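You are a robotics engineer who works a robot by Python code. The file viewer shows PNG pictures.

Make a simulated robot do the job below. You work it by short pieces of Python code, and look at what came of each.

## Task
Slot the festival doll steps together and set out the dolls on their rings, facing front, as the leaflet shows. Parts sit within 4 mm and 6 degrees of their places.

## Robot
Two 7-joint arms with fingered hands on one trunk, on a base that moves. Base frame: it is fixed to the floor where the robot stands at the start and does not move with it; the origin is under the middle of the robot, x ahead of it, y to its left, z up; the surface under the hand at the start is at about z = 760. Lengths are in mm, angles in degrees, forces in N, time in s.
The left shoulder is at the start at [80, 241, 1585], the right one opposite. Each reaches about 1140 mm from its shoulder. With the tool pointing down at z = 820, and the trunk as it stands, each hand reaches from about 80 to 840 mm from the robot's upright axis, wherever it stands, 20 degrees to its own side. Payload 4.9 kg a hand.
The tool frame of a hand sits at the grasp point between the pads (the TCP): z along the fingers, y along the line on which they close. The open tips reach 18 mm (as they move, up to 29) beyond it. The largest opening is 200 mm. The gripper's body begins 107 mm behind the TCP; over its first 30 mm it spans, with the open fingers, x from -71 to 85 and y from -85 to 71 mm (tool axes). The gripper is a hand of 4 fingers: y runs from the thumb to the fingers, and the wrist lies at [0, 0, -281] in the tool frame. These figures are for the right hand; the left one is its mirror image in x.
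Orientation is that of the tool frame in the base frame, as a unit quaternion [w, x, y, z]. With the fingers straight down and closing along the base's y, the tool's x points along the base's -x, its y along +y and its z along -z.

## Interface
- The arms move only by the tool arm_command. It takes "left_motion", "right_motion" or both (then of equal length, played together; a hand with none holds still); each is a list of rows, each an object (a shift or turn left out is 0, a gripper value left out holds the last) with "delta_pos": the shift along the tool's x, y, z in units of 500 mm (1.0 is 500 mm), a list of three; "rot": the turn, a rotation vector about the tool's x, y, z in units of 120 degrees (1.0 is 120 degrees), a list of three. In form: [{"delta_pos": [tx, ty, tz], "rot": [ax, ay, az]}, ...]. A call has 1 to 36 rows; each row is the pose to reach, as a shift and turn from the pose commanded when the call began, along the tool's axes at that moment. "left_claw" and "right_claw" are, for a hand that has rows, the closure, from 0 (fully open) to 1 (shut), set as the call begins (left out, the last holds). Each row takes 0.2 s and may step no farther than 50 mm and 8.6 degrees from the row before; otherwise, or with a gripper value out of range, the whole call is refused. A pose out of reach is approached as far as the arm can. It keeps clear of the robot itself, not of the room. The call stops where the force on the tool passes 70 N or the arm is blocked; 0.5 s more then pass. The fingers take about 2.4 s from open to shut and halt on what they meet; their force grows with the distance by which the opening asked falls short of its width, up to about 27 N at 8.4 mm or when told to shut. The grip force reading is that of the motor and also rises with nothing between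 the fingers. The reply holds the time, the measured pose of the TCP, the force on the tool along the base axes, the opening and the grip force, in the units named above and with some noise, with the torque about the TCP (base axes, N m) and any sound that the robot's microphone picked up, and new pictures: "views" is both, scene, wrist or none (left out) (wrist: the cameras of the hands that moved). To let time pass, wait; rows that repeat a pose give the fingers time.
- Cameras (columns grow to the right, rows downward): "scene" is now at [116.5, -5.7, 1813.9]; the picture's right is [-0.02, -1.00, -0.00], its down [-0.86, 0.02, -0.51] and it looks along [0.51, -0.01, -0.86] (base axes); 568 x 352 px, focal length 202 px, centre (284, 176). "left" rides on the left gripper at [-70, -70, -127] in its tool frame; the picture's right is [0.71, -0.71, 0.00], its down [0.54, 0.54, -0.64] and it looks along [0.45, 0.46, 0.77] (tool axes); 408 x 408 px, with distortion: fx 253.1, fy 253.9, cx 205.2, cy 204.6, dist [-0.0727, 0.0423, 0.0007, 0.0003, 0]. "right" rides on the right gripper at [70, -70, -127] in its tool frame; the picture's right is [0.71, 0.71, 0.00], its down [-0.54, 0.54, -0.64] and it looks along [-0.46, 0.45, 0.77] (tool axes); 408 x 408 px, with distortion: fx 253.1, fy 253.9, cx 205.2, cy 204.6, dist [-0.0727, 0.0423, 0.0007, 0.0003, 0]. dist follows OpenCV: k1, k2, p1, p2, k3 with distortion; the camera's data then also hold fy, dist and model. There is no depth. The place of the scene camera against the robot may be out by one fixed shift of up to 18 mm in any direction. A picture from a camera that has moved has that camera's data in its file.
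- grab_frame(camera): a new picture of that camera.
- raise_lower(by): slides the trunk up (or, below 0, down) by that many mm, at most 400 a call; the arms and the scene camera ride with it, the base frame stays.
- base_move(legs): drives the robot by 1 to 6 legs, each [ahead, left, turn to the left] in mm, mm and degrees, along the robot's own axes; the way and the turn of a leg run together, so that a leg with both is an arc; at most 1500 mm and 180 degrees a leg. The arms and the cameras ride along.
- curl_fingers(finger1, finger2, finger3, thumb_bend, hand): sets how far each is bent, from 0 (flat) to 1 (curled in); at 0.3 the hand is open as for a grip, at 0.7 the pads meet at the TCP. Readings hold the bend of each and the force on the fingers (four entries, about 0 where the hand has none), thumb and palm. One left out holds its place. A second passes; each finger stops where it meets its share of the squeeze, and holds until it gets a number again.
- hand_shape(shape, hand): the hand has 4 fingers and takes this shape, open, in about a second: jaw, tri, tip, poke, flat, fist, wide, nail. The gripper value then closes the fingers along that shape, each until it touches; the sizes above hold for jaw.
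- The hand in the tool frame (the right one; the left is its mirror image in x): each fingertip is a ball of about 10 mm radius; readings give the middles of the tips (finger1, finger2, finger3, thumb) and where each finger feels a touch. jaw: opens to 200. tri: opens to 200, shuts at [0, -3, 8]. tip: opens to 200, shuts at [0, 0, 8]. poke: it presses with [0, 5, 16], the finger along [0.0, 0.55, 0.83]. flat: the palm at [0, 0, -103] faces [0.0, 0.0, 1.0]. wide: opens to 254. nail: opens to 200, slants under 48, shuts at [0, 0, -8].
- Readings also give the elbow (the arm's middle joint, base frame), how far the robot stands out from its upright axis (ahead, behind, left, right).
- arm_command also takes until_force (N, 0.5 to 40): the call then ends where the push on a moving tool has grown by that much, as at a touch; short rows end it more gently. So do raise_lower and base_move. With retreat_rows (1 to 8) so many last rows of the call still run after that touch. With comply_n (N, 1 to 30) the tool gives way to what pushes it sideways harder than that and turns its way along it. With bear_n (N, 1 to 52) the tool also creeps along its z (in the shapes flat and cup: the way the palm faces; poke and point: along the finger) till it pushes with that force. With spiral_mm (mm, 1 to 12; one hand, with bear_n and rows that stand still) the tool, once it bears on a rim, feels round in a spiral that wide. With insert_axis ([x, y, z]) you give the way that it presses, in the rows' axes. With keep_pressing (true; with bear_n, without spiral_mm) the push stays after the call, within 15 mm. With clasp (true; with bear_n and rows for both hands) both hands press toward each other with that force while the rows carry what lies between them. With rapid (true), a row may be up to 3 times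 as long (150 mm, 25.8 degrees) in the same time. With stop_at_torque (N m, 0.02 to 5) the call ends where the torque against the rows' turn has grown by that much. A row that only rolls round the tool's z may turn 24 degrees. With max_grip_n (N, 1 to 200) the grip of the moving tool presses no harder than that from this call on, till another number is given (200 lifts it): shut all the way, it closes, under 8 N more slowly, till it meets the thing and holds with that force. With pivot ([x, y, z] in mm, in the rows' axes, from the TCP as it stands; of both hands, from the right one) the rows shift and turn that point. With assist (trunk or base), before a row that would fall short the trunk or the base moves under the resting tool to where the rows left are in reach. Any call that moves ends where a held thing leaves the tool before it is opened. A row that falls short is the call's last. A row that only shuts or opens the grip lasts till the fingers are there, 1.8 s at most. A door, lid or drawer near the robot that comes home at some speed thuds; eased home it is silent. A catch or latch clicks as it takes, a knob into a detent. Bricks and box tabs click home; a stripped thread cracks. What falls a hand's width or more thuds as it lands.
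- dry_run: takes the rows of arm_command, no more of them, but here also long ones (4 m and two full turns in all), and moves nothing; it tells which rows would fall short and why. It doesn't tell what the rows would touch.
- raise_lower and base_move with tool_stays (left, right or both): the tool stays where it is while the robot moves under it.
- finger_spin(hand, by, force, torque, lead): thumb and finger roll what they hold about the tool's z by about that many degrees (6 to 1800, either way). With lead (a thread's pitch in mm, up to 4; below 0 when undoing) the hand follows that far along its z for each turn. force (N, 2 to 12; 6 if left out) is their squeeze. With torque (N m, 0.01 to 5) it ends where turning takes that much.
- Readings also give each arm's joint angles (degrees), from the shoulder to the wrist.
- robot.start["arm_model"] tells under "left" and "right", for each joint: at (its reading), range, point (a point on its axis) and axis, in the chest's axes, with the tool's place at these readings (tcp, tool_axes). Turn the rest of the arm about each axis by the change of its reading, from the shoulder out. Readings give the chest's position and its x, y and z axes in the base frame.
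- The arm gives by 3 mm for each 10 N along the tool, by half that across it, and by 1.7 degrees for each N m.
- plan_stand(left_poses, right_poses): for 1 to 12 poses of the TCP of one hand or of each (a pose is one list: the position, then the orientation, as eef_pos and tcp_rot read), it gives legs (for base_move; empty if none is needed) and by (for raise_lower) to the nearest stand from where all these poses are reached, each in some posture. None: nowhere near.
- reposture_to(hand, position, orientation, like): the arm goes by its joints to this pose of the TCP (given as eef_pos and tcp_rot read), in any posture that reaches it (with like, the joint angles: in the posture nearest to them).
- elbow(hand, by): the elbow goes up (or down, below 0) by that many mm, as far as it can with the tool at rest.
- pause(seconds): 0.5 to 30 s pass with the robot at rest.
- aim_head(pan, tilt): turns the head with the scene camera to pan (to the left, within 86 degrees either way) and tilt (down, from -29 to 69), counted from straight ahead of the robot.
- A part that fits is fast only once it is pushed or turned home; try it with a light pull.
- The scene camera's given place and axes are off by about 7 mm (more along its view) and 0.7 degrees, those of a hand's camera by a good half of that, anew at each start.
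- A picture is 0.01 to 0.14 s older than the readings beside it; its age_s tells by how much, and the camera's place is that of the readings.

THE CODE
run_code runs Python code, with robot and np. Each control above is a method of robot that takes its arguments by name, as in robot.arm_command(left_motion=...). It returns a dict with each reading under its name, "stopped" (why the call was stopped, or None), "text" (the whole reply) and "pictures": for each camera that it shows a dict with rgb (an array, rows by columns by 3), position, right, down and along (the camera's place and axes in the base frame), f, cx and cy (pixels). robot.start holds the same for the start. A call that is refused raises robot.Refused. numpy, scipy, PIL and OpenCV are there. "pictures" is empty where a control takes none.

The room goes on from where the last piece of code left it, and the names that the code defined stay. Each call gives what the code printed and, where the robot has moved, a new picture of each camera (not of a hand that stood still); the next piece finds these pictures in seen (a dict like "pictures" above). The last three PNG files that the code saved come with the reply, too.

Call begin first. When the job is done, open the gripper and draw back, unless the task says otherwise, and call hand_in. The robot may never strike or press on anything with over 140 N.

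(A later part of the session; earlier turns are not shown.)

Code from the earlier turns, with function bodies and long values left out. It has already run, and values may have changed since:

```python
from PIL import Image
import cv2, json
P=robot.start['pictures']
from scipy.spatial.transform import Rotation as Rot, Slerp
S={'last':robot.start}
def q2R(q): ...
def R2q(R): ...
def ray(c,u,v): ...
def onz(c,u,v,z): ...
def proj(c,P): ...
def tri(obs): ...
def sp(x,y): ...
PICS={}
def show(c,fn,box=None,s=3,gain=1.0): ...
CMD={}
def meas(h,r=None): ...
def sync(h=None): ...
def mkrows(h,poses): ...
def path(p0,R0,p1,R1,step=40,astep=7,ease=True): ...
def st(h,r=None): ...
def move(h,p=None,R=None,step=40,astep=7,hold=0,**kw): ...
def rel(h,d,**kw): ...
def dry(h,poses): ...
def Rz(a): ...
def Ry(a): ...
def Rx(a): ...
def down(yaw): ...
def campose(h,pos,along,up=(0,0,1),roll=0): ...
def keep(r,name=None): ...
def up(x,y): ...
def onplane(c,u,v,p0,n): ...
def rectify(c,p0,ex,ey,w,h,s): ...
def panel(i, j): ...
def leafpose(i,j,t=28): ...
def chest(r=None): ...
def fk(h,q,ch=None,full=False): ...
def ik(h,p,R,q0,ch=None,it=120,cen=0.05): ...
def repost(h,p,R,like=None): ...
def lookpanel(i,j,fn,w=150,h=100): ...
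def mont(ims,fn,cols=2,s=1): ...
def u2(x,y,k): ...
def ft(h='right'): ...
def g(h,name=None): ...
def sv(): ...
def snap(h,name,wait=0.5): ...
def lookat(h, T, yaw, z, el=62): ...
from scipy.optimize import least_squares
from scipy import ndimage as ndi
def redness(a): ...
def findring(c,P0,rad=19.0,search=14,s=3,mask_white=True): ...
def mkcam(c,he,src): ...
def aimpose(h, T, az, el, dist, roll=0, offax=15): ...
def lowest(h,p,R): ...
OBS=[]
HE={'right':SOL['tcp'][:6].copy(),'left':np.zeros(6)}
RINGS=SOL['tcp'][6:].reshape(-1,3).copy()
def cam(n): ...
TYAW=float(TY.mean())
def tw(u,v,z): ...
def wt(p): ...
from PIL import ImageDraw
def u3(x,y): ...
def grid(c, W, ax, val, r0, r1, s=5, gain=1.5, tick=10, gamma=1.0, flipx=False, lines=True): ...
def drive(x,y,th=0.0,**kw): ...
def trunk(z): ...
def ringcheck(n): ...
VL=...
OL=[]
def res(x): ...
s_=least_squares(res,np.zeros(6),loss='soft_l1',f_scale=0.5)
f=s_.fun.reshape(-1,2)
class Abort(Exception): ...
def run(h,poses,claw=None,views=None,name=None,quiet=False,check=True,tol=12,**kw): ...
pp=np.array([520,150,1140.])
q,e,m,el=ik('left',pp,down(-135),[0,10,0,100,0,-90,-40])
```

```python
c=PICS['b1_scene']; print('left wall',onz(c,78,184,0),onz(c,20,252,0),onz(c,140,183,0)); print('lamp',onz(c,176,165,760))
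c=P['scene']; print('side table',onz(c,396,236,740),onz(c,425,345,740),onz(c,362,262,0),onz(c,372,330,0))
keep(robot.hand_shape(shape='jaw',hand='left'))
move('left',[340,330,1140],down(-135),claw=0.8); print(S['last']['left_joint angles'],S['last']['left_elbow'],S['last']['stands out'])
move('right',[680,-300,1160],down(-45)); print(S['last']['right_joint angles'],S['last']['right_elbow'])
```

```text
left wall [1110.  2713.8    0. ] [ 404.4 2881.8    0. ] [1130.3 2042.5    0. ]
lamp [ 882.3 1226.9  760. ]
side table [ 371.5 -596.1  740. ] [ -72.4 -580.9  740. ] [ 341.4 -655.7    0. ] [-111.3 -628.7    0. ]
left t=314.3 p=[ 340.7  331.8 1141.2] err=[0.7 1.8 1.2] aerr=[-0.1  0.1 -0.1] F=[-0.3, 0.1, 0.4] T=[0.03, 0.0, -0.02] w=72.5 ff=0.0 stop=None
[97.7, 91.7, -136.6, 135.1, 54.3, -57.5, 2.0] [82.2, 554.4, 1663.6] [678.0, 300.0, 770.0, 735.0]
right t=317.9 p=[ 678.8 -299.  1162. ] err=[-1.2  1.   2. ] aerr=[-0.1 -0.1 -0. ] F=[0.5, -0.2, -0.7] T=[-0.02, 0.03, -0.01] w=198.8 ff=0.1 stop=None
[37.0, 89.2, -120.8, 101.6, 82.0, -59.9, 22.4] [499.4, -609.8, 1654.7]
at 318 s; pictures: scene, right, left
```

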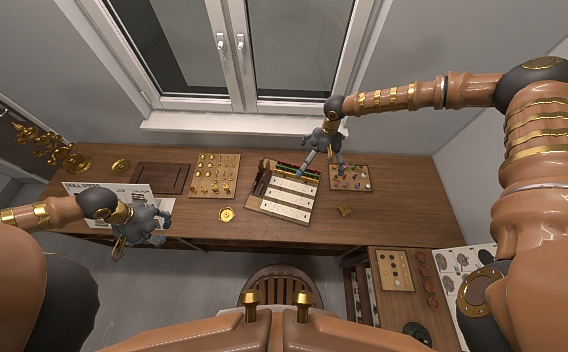

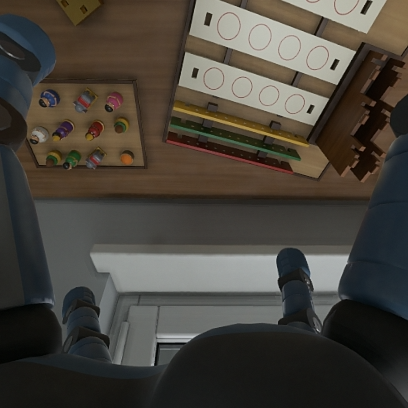

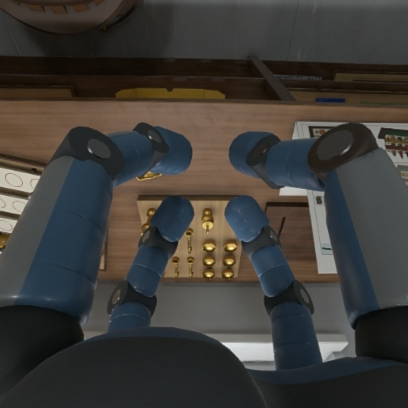

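```python
drive(60,760)
move('right',[770,655,1162],down(-45),quiet=True)
trunk(1520); print(S['last']['right_joint angles'],S['last']['right_elbow'])
def leafclr(h='right'):
    # distance from the leaflet's top edge to the arm's centre lines
    p,R,pts,axs=fk(h,S['last'][h+'_joint angles'],None,True)
    E=np.array([[591,y,1023] for y in np.linspace(518,940,43)])
    out=[]
    for A,B in ((pts[3],pts[5]),(pts[5],p-R[:,2]*100)):
        L=A+np.linspace(0,1,40)[:,None]*(B-A); out.append(round(float(np.linalg.norm(L[:,None]-E[None],axis=2).min())))
    return out
ims=[]
for k,(p,yaw) in enumerate([([770,655,1000],-45),([780,560,940],-45),([780,750,940],-45),([790,600,960],-135),([790,720,960],45)]):
    if k==4: move('right',[790,660,960],down(-45),quiet=True)
    move('right',p,down(yaw),quiet=True); c=snap('right',f'pl{k}'); ims.append(Image.fromarray(c['rgb'])); print(st('right')[:80],S['last']['right_joint angles'],leafclr())
mont(ims,'a.png',cols=3)
```

```text
base [62.2, 738.7, 0.2] None L [ 363.4 1208.4 1141.7] R [ 701.5  574.9 1163.5]
chest [66.0, 743.6, 1515.6] None L [ 363.  1206.   974.6] R [770.3 653.2 994. ]
[25.3, 86.2, -116.9, 86.1, 87.4, -62.8, 17.8] [559.8, 346.8, 1467.6]
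right t=329.3 p=[ 771.9  655.1 1001.5] err=[1.9 0.1 1.5] aerr=[-0.3 -0.   0.3] F [25.2, 86.5, -116.5, 86.4, 87.7, -63.3, 17.4] [314, 193]
right t=331.3 p=[780.6 557.9 941.4] err=[ 0.6 -2.1  1.4] aerr=[-0.3 -0.   0.3] F [32.1, 82.6, -120.4, 82.6, 85.5, -59.0, 8.7] [272, 186]
right t=333.4 p=[782.  749.8 939.9] err=[ 2.  -0.2 -0.1] aerr=[-0.3 -0.   0.3] F [13.0, 79.7, -116.0, 73.0, 86.9, -62.2, 18.0] [273, 188]
right t=337.3 p=[791.9 597.8 962.9] err=[ 1.9 -2.2  2.9] aerr=[ 0.2 -0.2  0.4] F [29.3, 82.6, -116.7, 81.9, 85.7, -62.3, 100.2] [295, 200]
right t=344.4 p=[791.  719.4 960.9] err=[ 1.  -0.6  0.9] aerr=[-0.2 -0.2 -0.1] F [16.0, 82.5, -116.7, 75.5, 88.7, -62.3, -73.1] [295, 200]
at 344 s; pictures: scene, right, left, a.png
```

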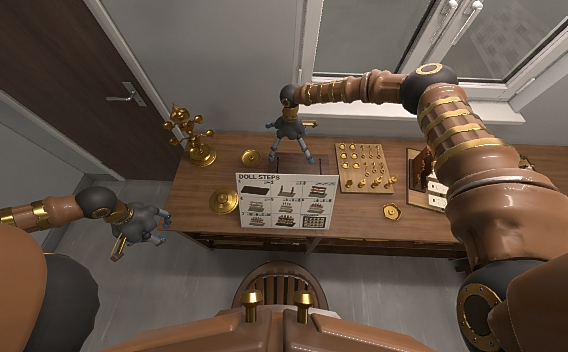

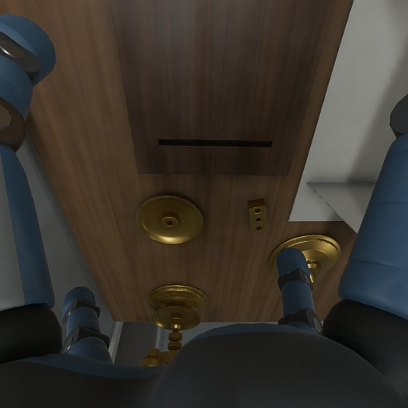

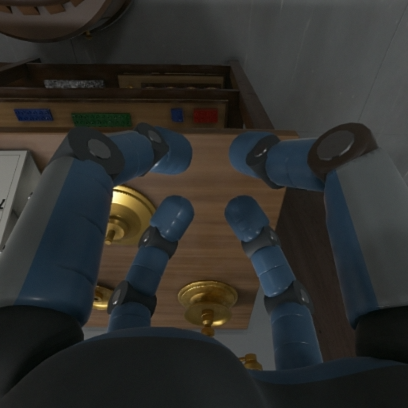

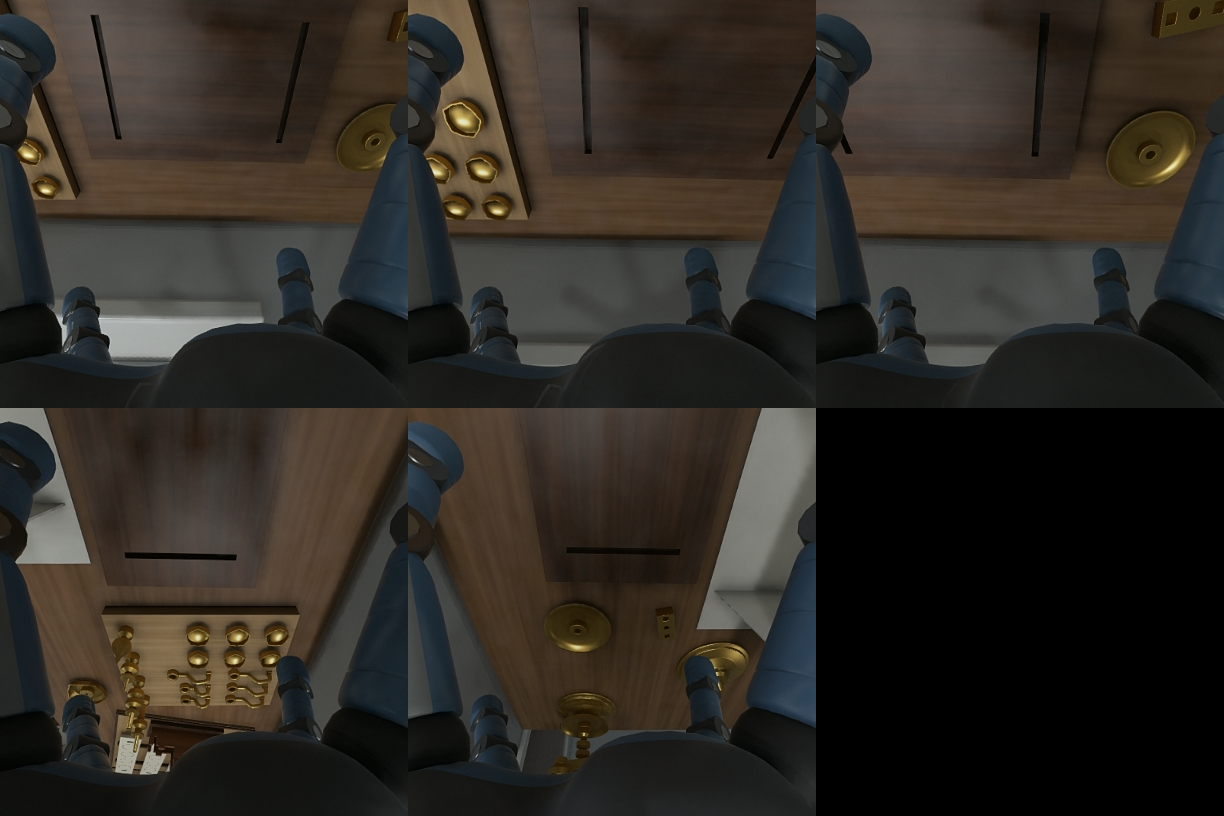

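```python
def gray(c,mode=None):
    a=c['rgb'].astype(np.float32)
    if mode is None: return a.mean(2)
    return mode(a)
def edgefit(fn,x0,cams,searches=(5,3,2,1.5),prior=None,mode=None,minc=3,verbose=True,spacing=3.0,mask=None):
    # fn(x,k) -> list of (A,B,dark_dir or None); dark_dir: a 3D direction toward the darker side
    x=np.array(x0,float); G=[ndi.gaussian_filter(gray(c,mode),0.5) for c in cams]
    for sr in searches:
        M=[]
        for k,c in enumerate(cams):
            for si,(A,B,dd) in enumerate(fn(x,k)):
                A=np.array(A,float);B=np.array(B,float)
                if min((A-c['position'])@c['along'],(B-c['position'])@c['along'])<20: continue
                L=np.linalg.norm(np.diff(proj(c,[A,B]),axis=0)); n=int(min(60,max(1,L/spacing)))
                ts=(np.arange(n)+0.5)/n; Q=A+ts[:,None]*(B-A); uv=proj(c,Q); tg=proj(c,Q+(B-A)*1e-3)-uv; tg/=np.linalg.norm(tg,axis=1)[:,None]; nr=np.c_[-tg[:,1],tg[:,0]]
                if dd is not None: nr*=np.sign(((proj(c,Q+np.array(dd)*0.5)-uv)*nr).sum(1))[:,None]
                ss=np.arange(-sr-0.5,sr+0.51,0.125)
                for t,p_,nn,tt in zip(ts,uv,nr,tg):
                    if not(4<p_[0]<403 and 4<p_[1]<403): continue
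                    if mask is not None and not mask(k,p_): continue
                    pr=np.mean([ndi.map_coordinates(G[k],[p_[1]+ss*nn[1]+o*tt[1],p_[0]+ss*nn[0]+o*tt[0]],order=3,prefilter=False) for o in (-1,0,1)],0)
                    gd=pr[:-8]-pr[8:]; s2=ss[4:-4]
                    if dd is None: gd=np.abs(gd)
                    j=gd.argmax()
                    if gd[j]<minc or j==0 or j==len(gd)-1: continue
                    o=0.5*(gd[j-1]-gd[j+1])/(gd[j-1]-2*gd[j]+gd[j+1]-1e-9)
                    M.append((k,si,t,p_+nn*(s2[j]+o*0.125),nn))
        ks=np.array([m[0] for m in M]);sis=np.array([m[1] for m in M]);ts=np.array([m[2] for m in M]);UV=np.array([m[3] for m in M]);NN=np.array([m[4] for m in M])
        def res(y):
            out=np.zeros(len(M))
            for k,c in enumerate(cams):
                sel=ks==k
                if not sel.any(): continue
                sg=fn(y,k);A=np.array([s[0] for s in sg],float)[sis[sel]];B=np.array([s[1] for s in sg],float)[sis[sel]]
                out[sel]=((proj(c,A+ts[sel,None]*(B-A))-UV[sel])*NN[sel]).sum(1)
            return out if prior is None else np.r_[out,(y-np.array(x0))/np.array(prior)]
        s=least_squares(res,x,loss='cauchy',f_scale=0.4); x=s.x
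    f=s.fun[:len(M)]
    if verbose: print('fit',np.round(x,2).tolist(),'n',len(M),'med',round(float(np.median(np.abs(f))),2),'per view',[int((ks==k).sum()) for k in range(len(cams))])
    return x
def overlay(c,segs,box=None,s=3,gain=1.6,col=(0,255,255),rot=False):
    box=box or (0,0,408,408)
    im=show(c,'/tmp/t.png',box=box,s=s,gain=gain); D=ImageDraw.Draw(im,'RGBA')
    for sg in segs:
        A,B=np.array(sg[0],float),np.array(sg[1],float); uv=proj(c,A+np.linspace(0,1,12)[:,None]*(B-A))
        D.line([((u+0.5-box[0])*s-0.5,(v+0.5-box[1])*s-0.5) for u,v in uv],fill=col+(150,),width=1)
    return im.rotate(180) if rot else im
def slotsegs(x,k=0):
    cx,cy,z,yaw,hl,hw,sp=x[:7]; R=Rz(yaw); o=np.array([cx,cy,z]); out=[]
    W=lambda a,b:o+R@np.array([a,b,0])
    for s in (-1,1):
        for e in (-1,1):
            out.append((W(-hl+3,s*sp+e*hw),W(hl-3,s*sp+e*hw),R@[0,-e,0]))
            out.append((W(e*hl,s*sp-hw+1.5),W(e*hl,s*sp+hw-1.5),R@[-e,0,0]))
    return out
cams=[cam(f'pl{k}') for k in range(5)]
xs=edgefit(slotsegs,[766,655.5,776,-1.4,75.5,4.3,120],cams)
for k in range(5): edgefit(lambda y,kk:slotsegs([y[0],y[1],xs[2],y[2],*xs[4:]]),[xs[0],xs[1],xs[3]],[cams[k]],searches=(2,1.5),prior=[3,3,3])
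mont([overlay(cams[k],slotsegs(xs),box=(120,0,280,180),s=4,gain=2.5) for k in (1,2)],'a.png')
```

```text
fit [768.61, 654.45, 777.58, -1.01, 76.09, 4.55, 120.9] n 590 med 0.19 per view [162, 167, 115, 73, 73]
fit [768.52, 654.66, -1.02] n 162 med 0.08 per view [162]
fit [767.5, 654.4, -0.77] n 167 med 0.29 per view [167]
fit [768.68, 654.38, -1.02] n 115 med 0.14 per view [115]
fit [769.12, 654.42, -1.13] n 73 med 0.07 per view [73]
fit [768.54, 653.98, -1.16] n 73 med 0.11 per view [73]
at 344 s; pictures: t.png, a.png
```

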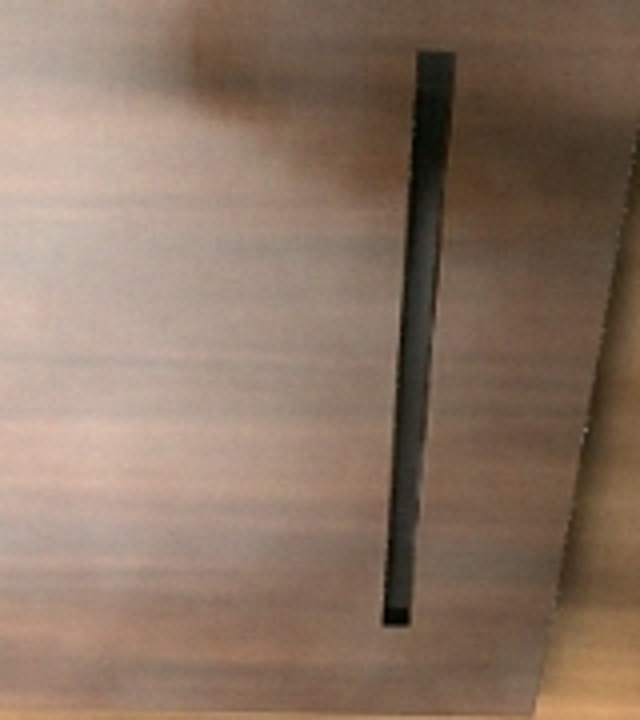

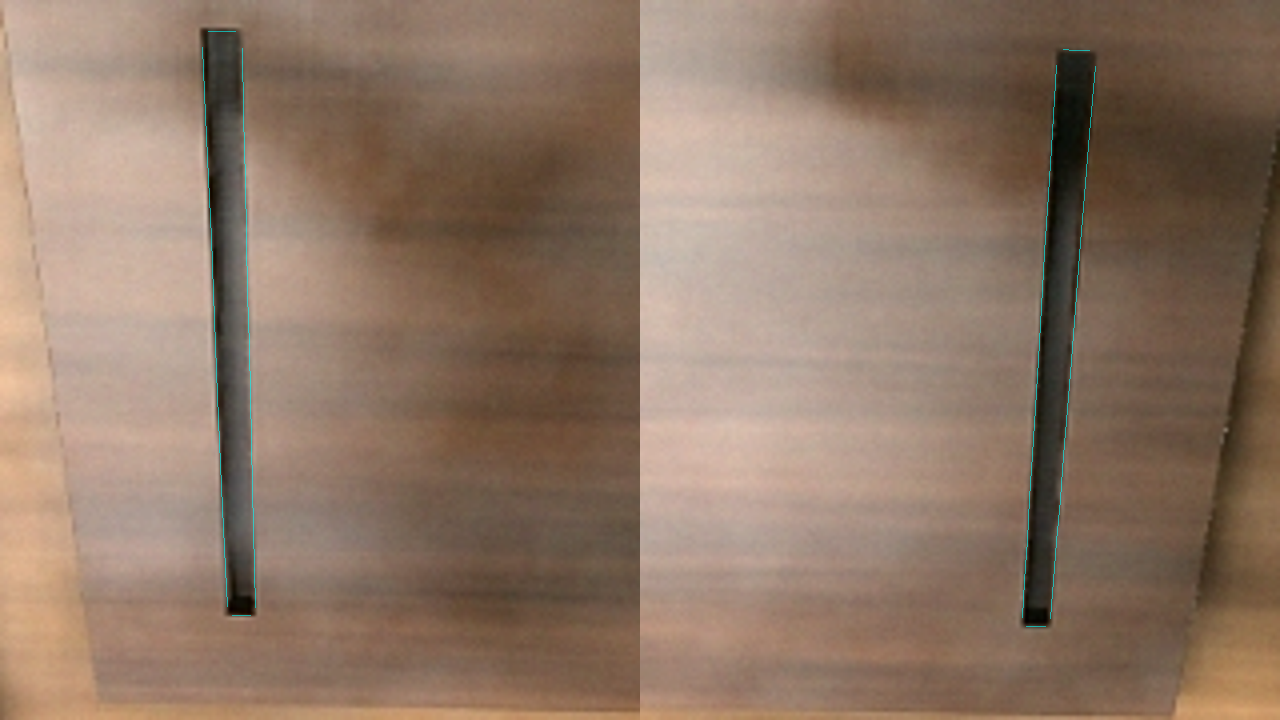

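```python
def show(c,fn=None,box=None,s=3,gain=1.0,gamma=1.0):
    a=c['rgb'] if isinstance(c,dict) else c
    im=Image.fromarray(np.clip(255*(a.astype(float)*gain/255)**gamma,0,255).astype(np.uint8))
    if box: im=im.crop(box)
    im=im.resize((int(im.width*s),int(im.height*s)),Image.BICUBIC)
    if fn: im.save(fn)
    return im
def overlay(c,segs,box=None,s=3,gain=1.6,col=(0,255,255),rot=False,gamma=1.0):
    box=box or (0,0,408,408)
    im=show(c,None,box=box,s=s,gain=gain,gamma=gamma); D=ImageDraw.Draw(im,'RGBA')
    for sg in segs:
        A,B=np.array(sg[0],float),np.array(sg[1],float); Q=A+np.linspace(0,1,12)[:,None]*(B-A)
        if ((Q-c['position'])@c['along']).min()<10: continue
        uv=proj(c,Q)
        D.line([((u+0.5-box[0])*s-0.5,(v+0.5-box[1])*s-0.5) for u,v in uv],fill=col+(150,),width=1)
    return im.rotate(180) if rot else im
x2=edgefit(lambda y,k:slotsegs([*y[:6],120]),xs[:6],cams,searches=(2,1.5))
PO=np.array([x2[0],x2[1],0]); PZ=x2[2]; PYAW=x2[3]
move('right',[790,620,1050],down(-15),quiet=True)
keep(robot.hand_shape(shape='jaw',hand='right')); move('right',claw=0.6,hold=1,quiet=True)
drive(60,170)
def bend(pos): return 0.3+(110-pos)/250
def curl(h='right',wait=0.0,**kw):
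    r=keep(robot.curl_fingers(hand=h,**{k:float(v) for k,v in kw.items()}))
    if wait: keep(robot.pause(seconds=wait))
    print(ft(h)); return r
pg=tw(117.4,217.7,906+8)
move('right',pg+[0,0,45],down(TYAW))
curl(finger1=bend(46),finger3=bend(46),finger2=bend(18),thumb_bend=bend(17),wait=1)
c=snap('right','g0'); print(st('right'),S['last']['right_joint angles'])
show(c,'a.png',box=(100,60,310,290),s=4,gain=2)
```

```text
fit [768.03, 654.55, 779.39, -1.12, 75.74, 4.45] n 581 med 0.26 per view [162, 157, 116, 73, 73]
base [61.5, 182.2, 1.3] None L [358.5 653.6 974.4] R [ 796.2   73.9 1052.1]
right t=356.2 p=[813.4   6.5 957.9] err=[-1.3 -0.3 -1.1] aerr=[ 0.1 -0.4  0.2] F=[0.1, 0.3, 0.3] T=[-0.01, 0.01, -0.03] w=81.0 ff=0.1 stop=None
fingers w=36.0 bend=[0.55, 0.66, 0.55, 0.67] tips=[[48.3, 0.0, 8.0], [0.4, 20.6, 8.3], [-47.0, 0.1, 8.2], [0.3, -17.2, 8.0]] ff=[0.0, 0.0, 0.0, 0.1, 0.0, 0.0]
right t=358.9 p=[813.4   6.6 957.8] err=[-1.3 -0.2 -1.2] aerr=[ 0.1 -0.4  0.2] F=[-0.2, -0.2, -0.6] T=[0.0, -0.01, -0.01] w=36.0 ff=0.1 stop=None [31.3, 84.7, -119.4, 79.7, 89.4, -59.8, -23.4]
at 359 s; pictures: scene, right, left, a.png
```

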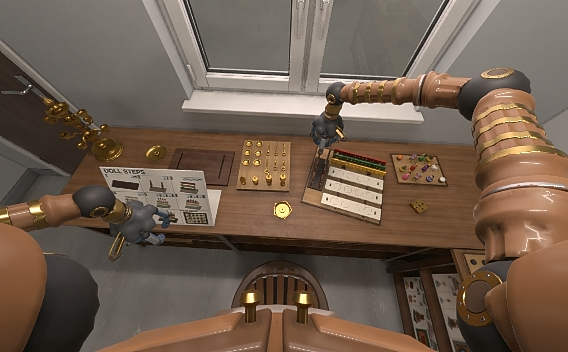

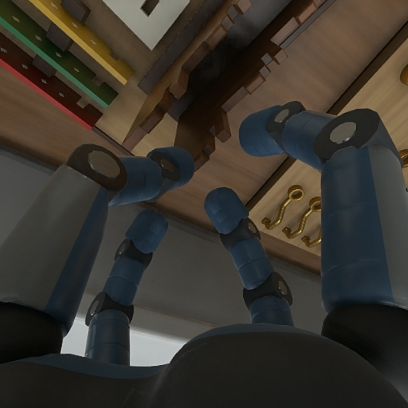

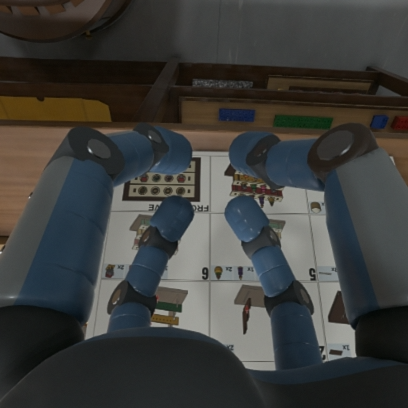

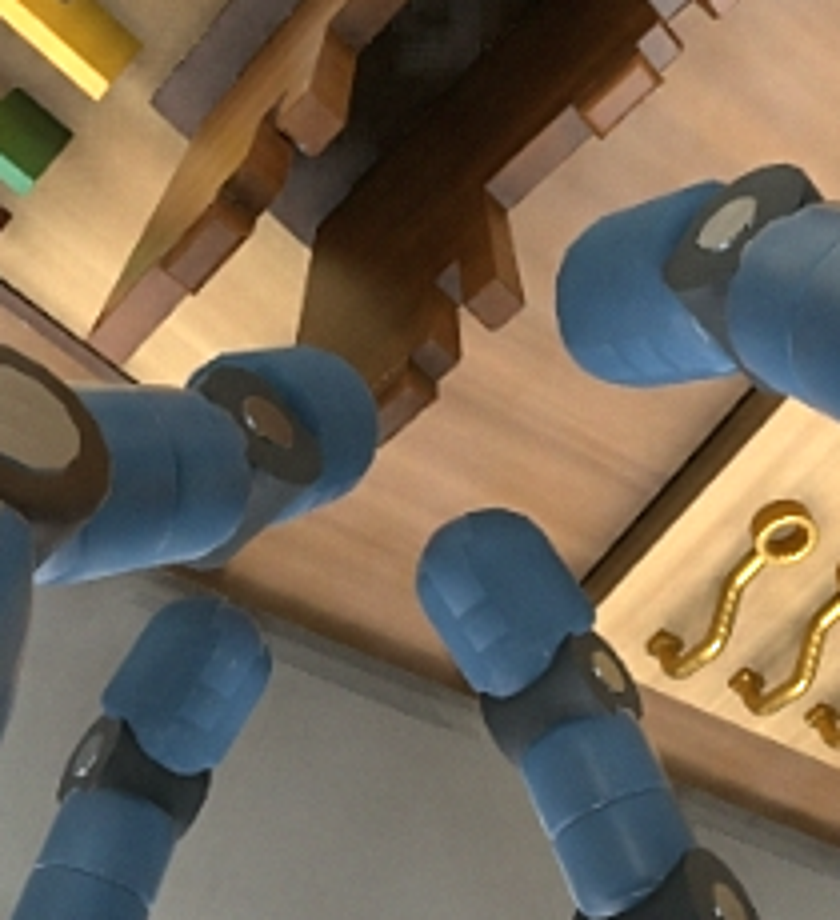

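```python
# frame profile: a from the frame's middle (front negative), z from its shoulder
def frameprof():
    pts=[(-93,0)]
    for i in range(3):
        f=-93+62*i; z=45*(i+1)
        pts+=[(f,z),(f+8.3,z),(f+8.3,z-22.5),(f+15.3,z-22.5),(f+15.3,z),(f+23,z),(f+23,z+5),(f+24.5,z+6.5),(f+37.5,z+6.5),(f+39,z+5),(f+39,z),(f+62,z)]
    pts+=[(93,0),(75,0),(75,-12),(-75,-12),(-75,0)]
    return pts
def framesegs(o,R,sides=(-4,4)):
    pr=frameprof(); out=[]
    for s in sides:
        Q=[o+R@np.array([a,s,z]) for a,z in pr]
        out+=[(Q[i],Q[(i+1)%len(Q)],None) for i in range(len(Q))]
    return out
def tipsegs(c,rad=10):
    p,R=c['tcp']; out=[]
    for t in c['tips']:
        C=p+R@np.array(t); d=C-c['position']; d/=np.linalg.norm(d); e1=np.cross(d,c['right']); e1/=np.linalg.norm(e1); e2=np.cross(d,e1)
        Q=[C+rad*(np.cos(a)*e1+np.sin(a)*e2) for a in np.linspace(0,2*np.pi,17)]
        out+=[(Q[i],Q[i+1]) for i in range(16)]
    return out
def fine(h,p,R=None,n=3,tol=0.35,atol=0.12,**kw):
    R=CMD[h][1] if R is None else R; p=np.array(p,float)
    for i in range(n):
        keep(robot.pause(seconds=0.5)); pm,Rm=meas(h); dp=p-pm; dR=R@Rm.T
        if np.linalg.norm(dp)<tol and np.degrees(Rot.from_matrix(dR).magnitude())<atol: break
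        move(h,CMD[h][0]+dp,dR@CMD[h][1],quiet=True,step=10,astep=3,**kw)
    else: keep(robot.pause(seconds=0.5))
    pm,Rm=meas(h); print('fine err',np.round(pm-p,2).tolist(),np.round(np.degrees(Rot.from_matrix(Rm@R.T).as_rotvec()),2).tolist())
fine('right',pg+[0,0,30],down(TYAW))
c=cam(snap('right','g1'))
FR0=[(tw(55.4,173.2,780),Rz(TYAW)),(tw(55.4,217.7,780),Rz(TYAW))]
overlay(c,framesegs(*FR0[0],sides=(-4,))+framesegs(*FR0[1],sides=(-4,))+tipsegs(c),box=(100,0,310,260),s=4.5,gain=2.2).save('a.png')
```

```text
fine err [-1.22, -0.02, -0.7] [-0.18, 0.37, -0.26]
at 363 s; pictures: scene, right, a.png
```

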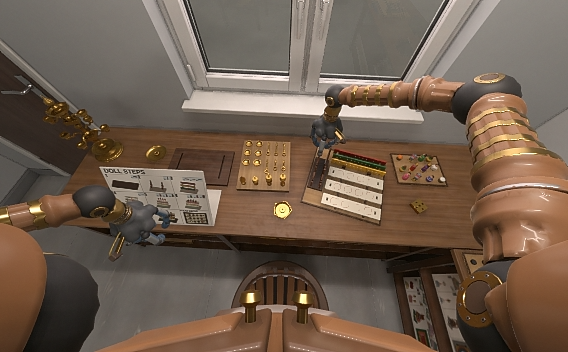

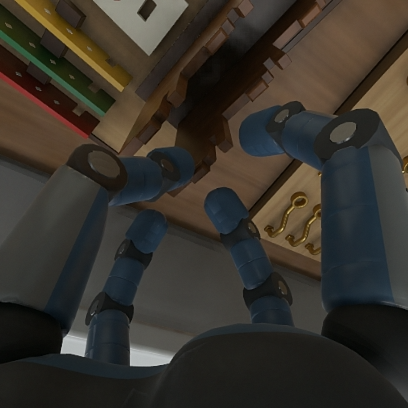

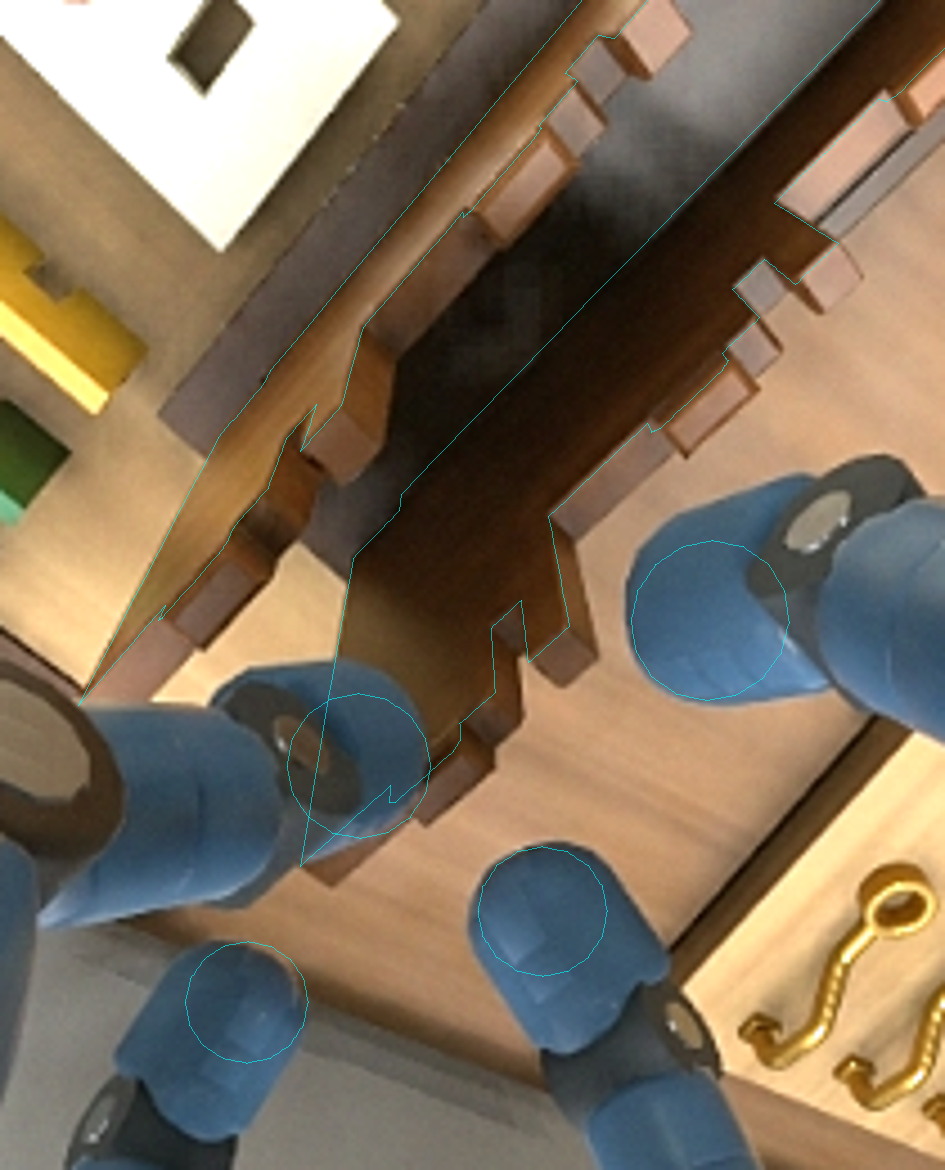

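```python
def rep(h='right'):
    keep(robot.pause(seconds=0.5)); pm,Rm=meas(h); pc,Rc=CMD[h]
    return f"cmd {np.round(pc,1)} meas {pm} d {pm-pc} a {np.round(np.degrees(Rot.from_matrix(Rm@Rc.T).as_rotvec()),2).tolist()}"
print(rep())
for d in ([1,0,0],)*4+([-1,0,0],)*4+([0,1,0],)*3+([0,-1,0],)*3+([0,0,1],)*3+([0,0,-1],)*3:
    rel('right',d,quiet=True); print(d,rep(),S['last']['right_joint angles'])
```

```text
cmd [814.5   6.3 944.7] meas [813.5   6.8 943.3] d [-1.   0.5 -1.4] a [-0.23, 0.03, -0.0]
[1, 0, 0] cmd [815.5   6.3 944.7] meas [815.8   6.8 943.8] d [ 0.3  0.5 -0.9] a [-0.11, 0.02, -0.0] [30.7, 83.2, -119.3, 77.5, 89.4, -60.2, -24.1]
[1, 0, 0] cmd [816.5   6.3 944.7] meas [817.9   6.8 944.4] d [ 1.4  0.5 -0.3] a [-0.11, 0.02, -0.12] [30.5, 83.0, -119.2, 77.0, 89.5, -60.2, -24.4]
[1, 0, 0] cmd [817.5   6.3 944.7] meas [818.    6.8 944.4] d [ 0.5  0.5 -0.3] a [-0.11, 0.02, -0.12] [30.5, 83.0, -119.2, 77.0, 89.5, -60.2, -24.4]
[1, 0, 0] cmd [818.5   6.3 944.7] meas [819.2   6.4 944.2] d [ 0.7  0.1 -0.5] a [-0.11, 0.02, -0.12] [30.4, 83.0, -119.1, 76.7, 89.6, -60.3, -24.6]
[-1, 0, 0] cmd [817.5   6.3 944.7] meas [816.9   5.6 943.7] d [-0.6 -0.7 -1. ] a [-0.23, 0.03, -0.11] [30.5, 83.0, -119.1, 77.0, 89.4, -60.3, -24.4]
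[-1, 0, 0] cmd [816.5   6.3 944.7] meas [816.3   7.6 943.6] d [-0.2  1.3 -1.1] a [-0.23, 0.03, -0.11] [30.5, 83.0, -119.1, 77.2, 89.4, -60.3, -24.2]
[-1, 0, 0] cmd [815.5   6.3 944.7] meas [815.    6.7 941.7] d [-0.5  0.4 -3. ] a [-0.23, 0.03, -0.11] [30.6, 83.0, -119.2, 77.3, 89.2, -60.2, -24.1]
[-1, 0, 0] cmd [814.5   6.3 944.7] meas [813.1   6.9 942.9] d [-1.4  0.6 -1.8] a [-0.23, 0.03, -0.11] [30.7, 83.0, -119.2, 77.5, 89.2, -60.2, -24.0]
[0, 1, 0] cmd [814.5   7.3 944.7] meas [814.8   8.  942.1] d [ 0.3  0.7 -2.6] a [-0.11, 0.02, -0.12] [30.6, 83.0, -119.2, 77.6, 89.1, -60.2, -23.8]
[0, 1, 0] cmd [814.5   8.3 944.7] meas [813.7   9.7 942.5] d [-0.8  1.4 -2.2] a [-0.11, 0.02, -0.12] [30.6, 82.9, -119.2, 77.6, 89.1, -60.3, -23.8]
[0, 1, 0] cmd [814.5   9.3 944.7] meas [813.8   8.9 943. ] d [-0.7 -0.4 -1.7] a [-0.11, 0.02, -0.12] [30.6, 83.0, -119.1, 77.8, 89.0, -60.3, -23.6]
[0, -1, 0] cmd [814.5   8.3 944.7] meas [814.2   9.7 942.5] d [-0.3  1.4 -2.2] a [-0.23, 0.03, -0.11] [30.6, 82.9, -119.1, 77.7, 89.0, -60.3, -23.7]
[0, -1, 0] cmd [814.5   7.3 944.7] meas [813.5   7.8 942.1] d [-1.   0.5 -2.6] a [-0.23, 0.03, -0.11] [30.7, 83.0, -119.1, 77.7, 89.0, -60.3, -23.8]
[0, -1, 0] cmd [814.5   6.3 944.7] meas [813.6   6.9 943.3] d [-0.9  0.6 -1.4] a [-0.11, 0.02, -0.12] [30.8, 83.0, -119.1, 77.7, 89.0, -60.4, -23.9]
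[0, 0, 1] cmd [814.5   6.3 945.7] meas [812.9   7.8 945. ] d [-1.6  1.5 -0.7] a [-0.11, 0.02, -0.12] [30.9, 83.1, -119.0, 77.8, 89.1, -60.4, -23.9]
[0, 0, 1] cmd [814.5   6.3 946.7] meas [814.6   6.8 946. ] d [ 0.1  0.5 -0.7] a [-0.11, 0.02, -0.12] [30.9, 83.2, -118.9, 77.9, 89.1, -60.5, -23.9]
[0, 0, 1] cmd [814.5   6.3 947.7] meas [814.7   6.8 946.2] d [ 0.2  0.5 -1.5] a [-0.11, 0.02, -0.12] [30.9, 83.2, -118.9, 77.9, 89.1, -60.6, -23.9]
[0, 0, -1] cmd [814.5   6.3 946.7] meas [814.7   6.8 946.2] d [ 0.2  0.5 -0.5] a [-0.11, 0.02, -0.12] [30.9, 83.2, -118.9, 77.9, 89.1, -60.6, -23.9]
[0, 0, -1] cmd [814.5   6.3 945.7] meas [814.8   5.6 945. ] d [ 0.3 -0.7 -0.7] a [-0.11, 0.02, -0.12] [30.9, 83.0, -118.9, 77.7, 89.1, -60.5, -24.0]
[0, 0, -1] cmd [814.5   6.3 944.7] meas [813.    6.2 943.2] d [-1.5 -0.1 -1.5] a [-0.11, 0.02, -0.12] [30.9, 83.0, -119.0, 77.7, 88.9, -60.5, -23.9]
at 384 s; pictures: scene
```

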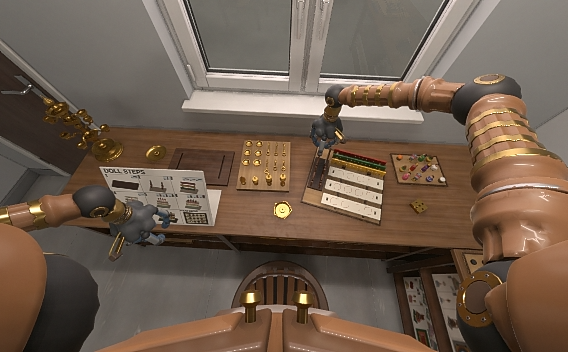

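```python
def shift(c0,c1,box):
    a=gray(c0)[box[1]:box[3],box[0]:box[2]].copy(); b=gray(c1)[box[1]:box[3],box[0]:box[2]].copy()
    W=np.eye(2,3,dtype=np.float32)
    cc,W=cv2.findTransformECC(a,b,W,cv2.MOTION_TRANSLATION,(3,100,1e-6),None,3); return W[:,2]
c0=snap('right','tmp'); k0=cam(c0); Pt=onz(k0,150,20,785.3); pc0=CMD['right'][0].copy()
J=np.stack([proj(k0,Pt-np.array(e))[0]-proj(k0,Pt)[0] for e in ([1,0,0],[0,1,0])],1)
for d in ([1,0,0],)*3+([-1,0,0],)*3+([0,1,0],)*3+([0,-1,0],)*3:
    rel('right',d,quiet=True); c1=snap('right','tmp2'); k1=cam(c1)
    s=shift(c0,c1,(115,0,190,55))
    print('cmd',(CMD['right'][0]-pc0)[:2],'seen',np.round(np.linalg.solve(J,s),2).tolist(),'tcp-reading',np.round(np.linalg.solve(J,proj(k1,Pt)[0]-proj(k0,Pt)[0]),2).tolist(),'cam-reading',np.round(np.linalg.solve(J,proj(c1,Pt)[0]-proj(c0,Pt)[0]),2).tolist())
```

```text
cmd [1. 0.] seen [1.34, 0.76] tcp-reading [2.99, 0.18] cam-reading [0.41, -0.71]
cmd [2. 0.] seen [2.27, -0.23] tcp-reading [4.04, -0.06] cam-reading [2.51, -1.85]
cmd [3. 0.] seen [2.28, -0.2] tcp-reading [4.04, -0.06] cam-reading [2.53, -1.84]
cmd [2. 0.] seen [1.57, 0.63] tcp-reading [1.63, 0.48] cam-reading [1.83, -0.36]
cmd [1. 0.] seen [0.76, 0.6] tcp-reading [2.21, 0.8] cam-reading [0.89, -0.29]
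cmd [0. 0.] seen [0.07, 0.49] tcp-reading [0.96, 0.75] cam-reading [0.08, -0.74]
cmd [0. 1.] seen [0.12, 1.95] tcp-reading [1.59, 2.93] cam-reading [0.08, 0.91]
cmd [0. 2.] seen [-0.8, 2.94] tcp-reading [0.59, 2.32] cam-reading [-1.18, 1.47]
cmd [0. 3.] seen [-0.64, 3.88] tcp-reading [1.57, 3.56] cam-reading [-0.61, 2.22]
cmd [0. 2.] seen [-0.37, 2.89] tcp-reading [0.01, 1.89] cam-reading [0.46, 2.07]
cmd [0. 1.] seen [-0.41, 1.96] tcp-reading [-0.06, 2.47] cam-reading [-0.99, 0.95]
cmd [0. 0.] seen [-0.18, 0.91] tcp-reading [-0.02, 0.73] cam-reading [0.02, -0.23]
at 396 s; pictures: scene
```

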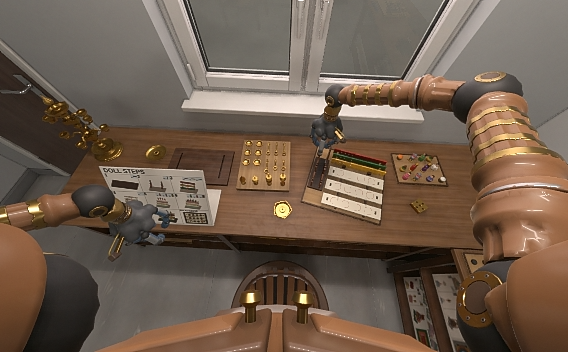

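```python
def mkcam2(c,he,w):
    a=mkcam(c,np.zeros(6),'tcp'); b=mkcam(c,np.zeros(6),'cam')
    Ra=np.stack([a['right'],a['down'],a['along']],1); Rb=np.stack([b['right'],b['down'],b['along']],1)
    Rc=Ra@Rot.from_rotvec(w[1]*Rot.from_matrix(Ra.T@Rb).as_rotvec()).as_matrix(); pc=a['position']*(1-w[0])+b['position']*w[0]
    pc=pc+Rc@he[:3]; Rc=Rc@Rot.from_rotvec(np.radians(he[3:6])).as_matrix()
    d=dict(c); d.update(position=pc,right=Rc[:,0],down=Rc[:,1],along=Rc[:,2]); return d
def res(x):
    cs={n:mkcam2(PICS[n],x[:6] if n[0]=='t' else x[6:12],x[12:14]) for n in set(o[0] for o in OBS+OL)}
    Pp=x[14:].reshape(-1,3)
    return np.concatenate([proj(cs[n],Pp[i])[0]-uv for n,i,uv in OBS+OL])
s_=least_squares(res,np.r_[HE['right'],HE['left'],0.2,0.2,RINGS.ravel()],loss='soft_l1',f_scale=0.5)
print(np.round(s_.x[:14],2).tolist(),np.sqrt(np.mean(s_.fun**2)),np.sqrt(np.mean(res(np.r_[HE['right'],HE['left'],0,0,RINGS.ravel()])**2)))
print((s_.x[14:].reshape(-1,3)-RINGS).mean(0))
SOL2=s_.x.copy()
move('right',pg+[0.5,0,25],down(TYAW),quiet=True); print(rep())
r=move('right',pg+[0.5,0,0],step=4,until_force=3)
print(ft())
c=cam(snap('right','g2'))
overlay(c,framesegs(*FR0[0],sides=(-4,))+framesegs(*FR0[1],sides=(-4,))+tipsegs(c),box=(100,60,310,260),s=4,gain=2.2).save('a.png')
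```

```text
[1.2, -0.43, -0.41, -0.44, 1.06, 0.36, -2.59, 1.32, 1.55, 0.15, 0.13, 0.07, 0.2, 0.35] 0.34220241760456477 0.38875125318890236
[-0.2 -0.1  0.4]
cmd [815.2   6.8 939. ] meas [814.2   8.1 937.8] d [-1.   1.3 -1.2] a [-0.23, 0.03, -0.38]
right t=398.7 p=[813.8   7.3 911.5] err=[-1.4  0.5 -2.5] aerr=[-0.2  0.  -0.4] F=[0.2, -0.5, 0.3] T=[-0.02, -0.04, 0.01] w=36.0 ff=0.0 stop=None
fingers w=36.0 bend=[0.55, 0.66, 0.55, 0.67] tips=[[48.3, 0.0, 8.0], [0.4, 20.6, 8.3], [-47.0, 0.1, 8.2], [0.3, -17.2, 8.0]] ff=[0.0, 0.0, 0.1, 0.0, 0.1, 0.0]
at 399 s; pictures: scene, right, a.png
```

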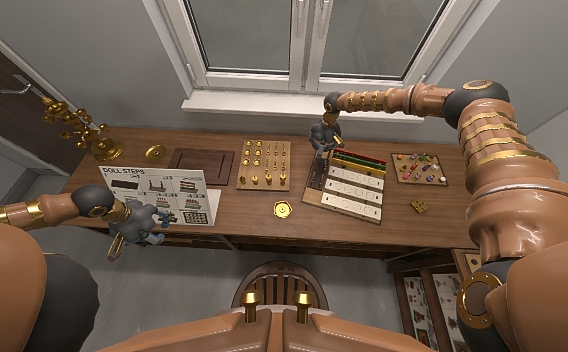

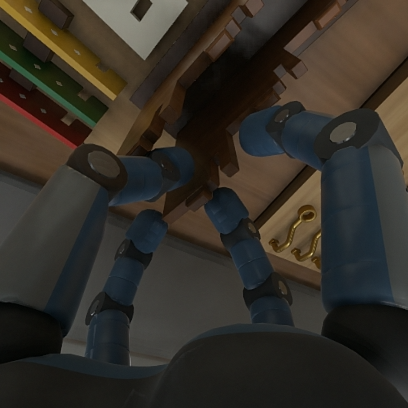

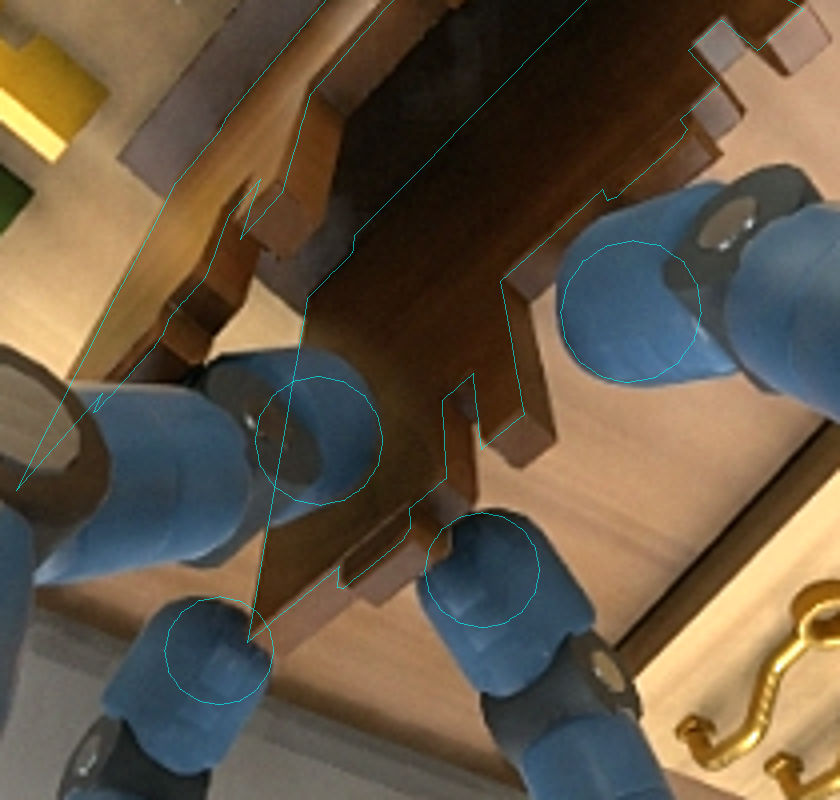

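```python
HE={'right':SOL2[:6].copy(),'left':SOL2[6:12].copy()}; WM=SOL2[12:14].copy(); RINGS=SOL2[14:].reshape(-1,3).copy()
def cam(n):
    c=PICS[n] if isinstance(n,str) else n
    return mkcam2(c,HE[c['hand']],WM)
r=curl(finger1=0.63,finger3=0.63,finger2=0.73,thumb_bend=0.73,wait=1.0)
print(S['last']['text'][S['last']['text'].find('right_eef_pos'):S['last']['text'].find('right_joint')])
```

```text
fingers w=18.6 bend=[0.6, 0.65, 0.6, 0.73] tips=[[32.4, -4.4, 11.8], [0.4, 18.9, 10.9], [-31.0, -5.0, 12.6], [0.2, -4.5, 2.0]] ff=[2.6, 8.6, 2.1, 0.0, 3.8, 0.0]
right_eef_pos: [813.6, 7.9, 913.7]
right_tcp_rot: [0.0, 0.139, 0.99, -0.002]
right_force: [0.6, 1.5, 3.5]
right_mean force: [-0.11, 0.23, 1.14]
right_ft_torque: [0.0, 0.03, 0.02]
right_gripper_width: 18.6
right_finger_force: 8.3
right_shape: fingers
right_bend: [0.6, 0.65, 0.6, 0.73]
right_finger forces: [2.6, 8.6, 2.1, 0.0, 3.8, 0.0]
right_fingertips: [[32.4, -4.4, 11.8], [0.4, 18.9, 10.9], [-31.0, -5.0, 12.6], [0.2, -4.5, 2.0]]
right_touch: [[31.2, 4.5, 12.3], [-0.6, 12.1, 11.2], [-30.8, 3.6, 11.4], [0.3, 3.7, 3.2]]
at 401 s; pictures: scene, right
```

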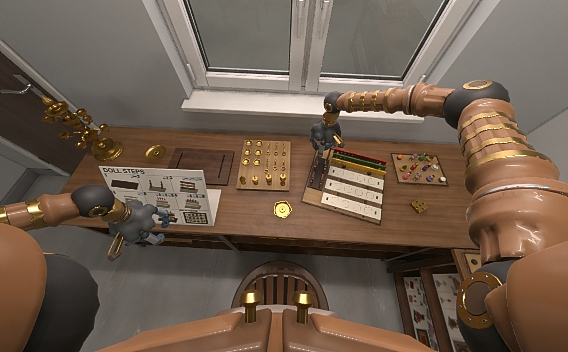

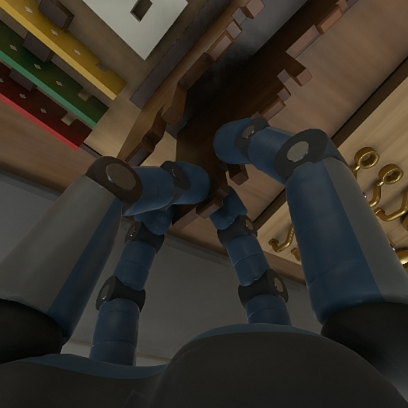

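```python
curl(finger1=bend(46),finger3=bend(46),wait=0.5)
curl(finger2=bend(21),thumb_bend=bend(19),wait=0.5)
c=cam(snap('right','g3'))
def fitframe(cs,o,R,prior=(3,3,2,2,4,1),searches=(6,4,2,1.5),segsel=None,**kw):
    def fn(x,k):
        Rr=R@Rot.from_rotvec(np.radians(x[3:6])).as_matrix(); oo=o+R@x[:3]; return visframe(cs[k],oo,Rr)
    x=edgefit(fn,np.zeros(6),cs,searches=searches,prior=prior,**kw)
    return o+R@x[:3],R@Rot.from_rotvec(np.radians(x[3:6])).as_matrix()
overlay(c,framesegs(*FR0[0],sides=(-4,))+framesegs(*FR0[1],sides=(-4,))+tipsegs(c),box=(100,0,330,260),s=4,gain=2.2).save('a.png')
```

```text
fingers w=29.0 bend=[0.55, 0.67, 0.55, 0.7] tips=[[43.0, -4.3, 13.2], [0.5, 15.6, 10.9], [-43.8, -4.6, 12.1], [0.1, -6.8, 4.1]] ff=[0.1, 4.2, 0.0, 0.0, 4.1, 0.0]
fingers w=35.8 bend=[0.55, 0.65, 0.55, 0.66] tips=[[46.6, -1.2, 8.5], [-0.3, 21.4, 7.1], [-47.2, 0.0, 8.9], [-0.1, -20.1, 8.6]] ff=[0.0, 0.0, 0.1, 0.0, 0.0, 0.0]
at 405 s; pictures: scene, right, a.png
```

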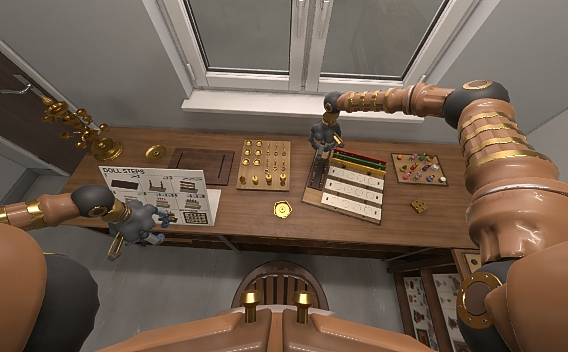

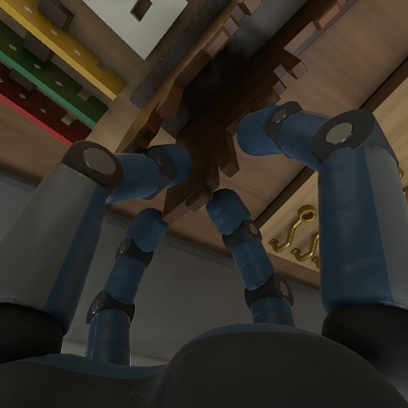

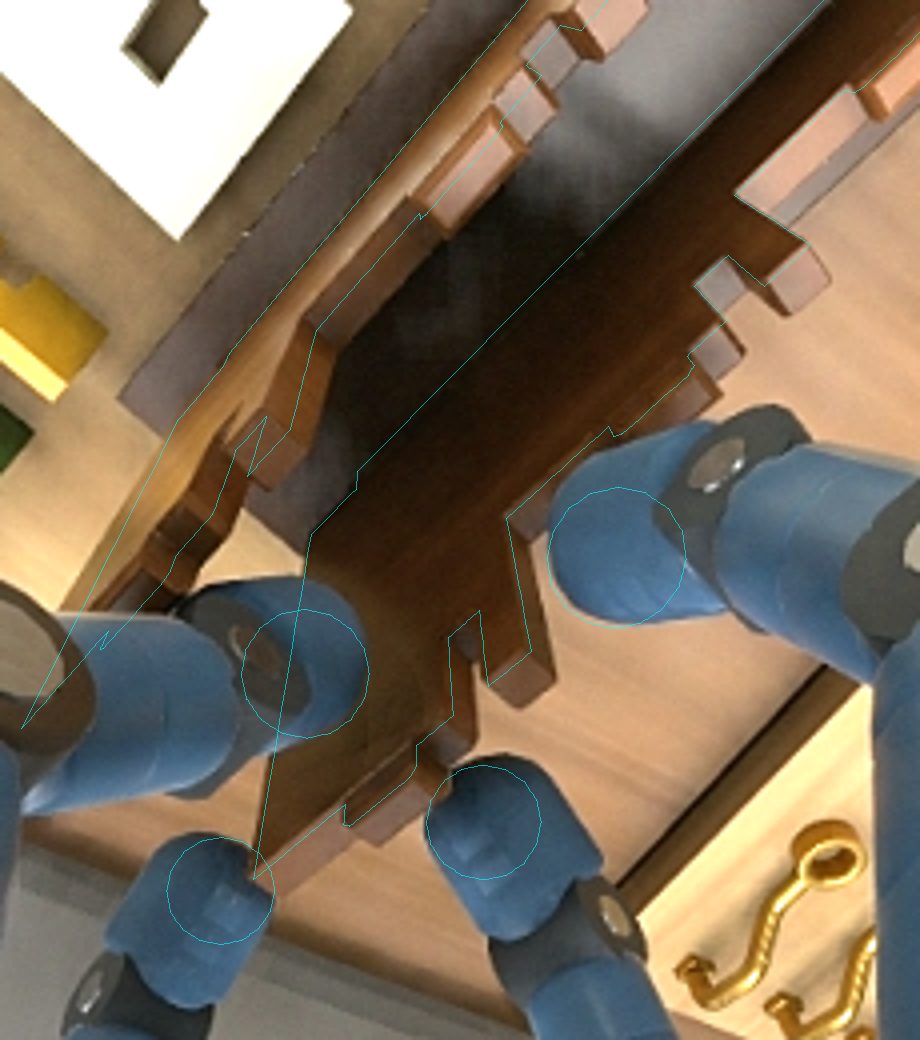

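```python
def touch(h='right'): return S['last'].get(h+'_touch')
curl(finger2=0.70,thumb_bend=0.70,wait=0.5); print(touch(),S['last']['right_mean force'])
curl(finger1=bend(38),finger3=bend(38),wait=0.5); print(touch(),S['last']['right_mean force'])
```

```text
fingers w=32.4 bend=[0.55, 0.67, 0.55, 0.69] tips=[[46.6, -1.2, 8.5], [-0.2, 14.3, 11.3], [-47.2, 0.0, 8.9], [-0.4, -8.5, 6.6]] ff=[0.0, 5.2, 0.0, 0.0, 5.0, 0.1]
[None, [0.3, 7.3, 11.3], None, [0.7, -1.0, 6.4]] [0.44, 0.48, 0.27]
fingers w=25.9 bend=[0.58, 0.68, 0.58, 0.7] tips=[[40.0, -0.2, 8.0], [0.5, 12.4, 10.8], [-39.7, -0.2, 8.9], [0.1, -9.4, 8.4]] ff=[0.9, 8.5, 0.1, 0.0, 8.5, 0.0]
[[32.4, -0.1, 8.6], [-0.5, 6.4, 10.1], None, [-0.7, -2.5, 7.7]] [0.46, -0.03, 0.07]
at 409 s; pictures: scene, right
```

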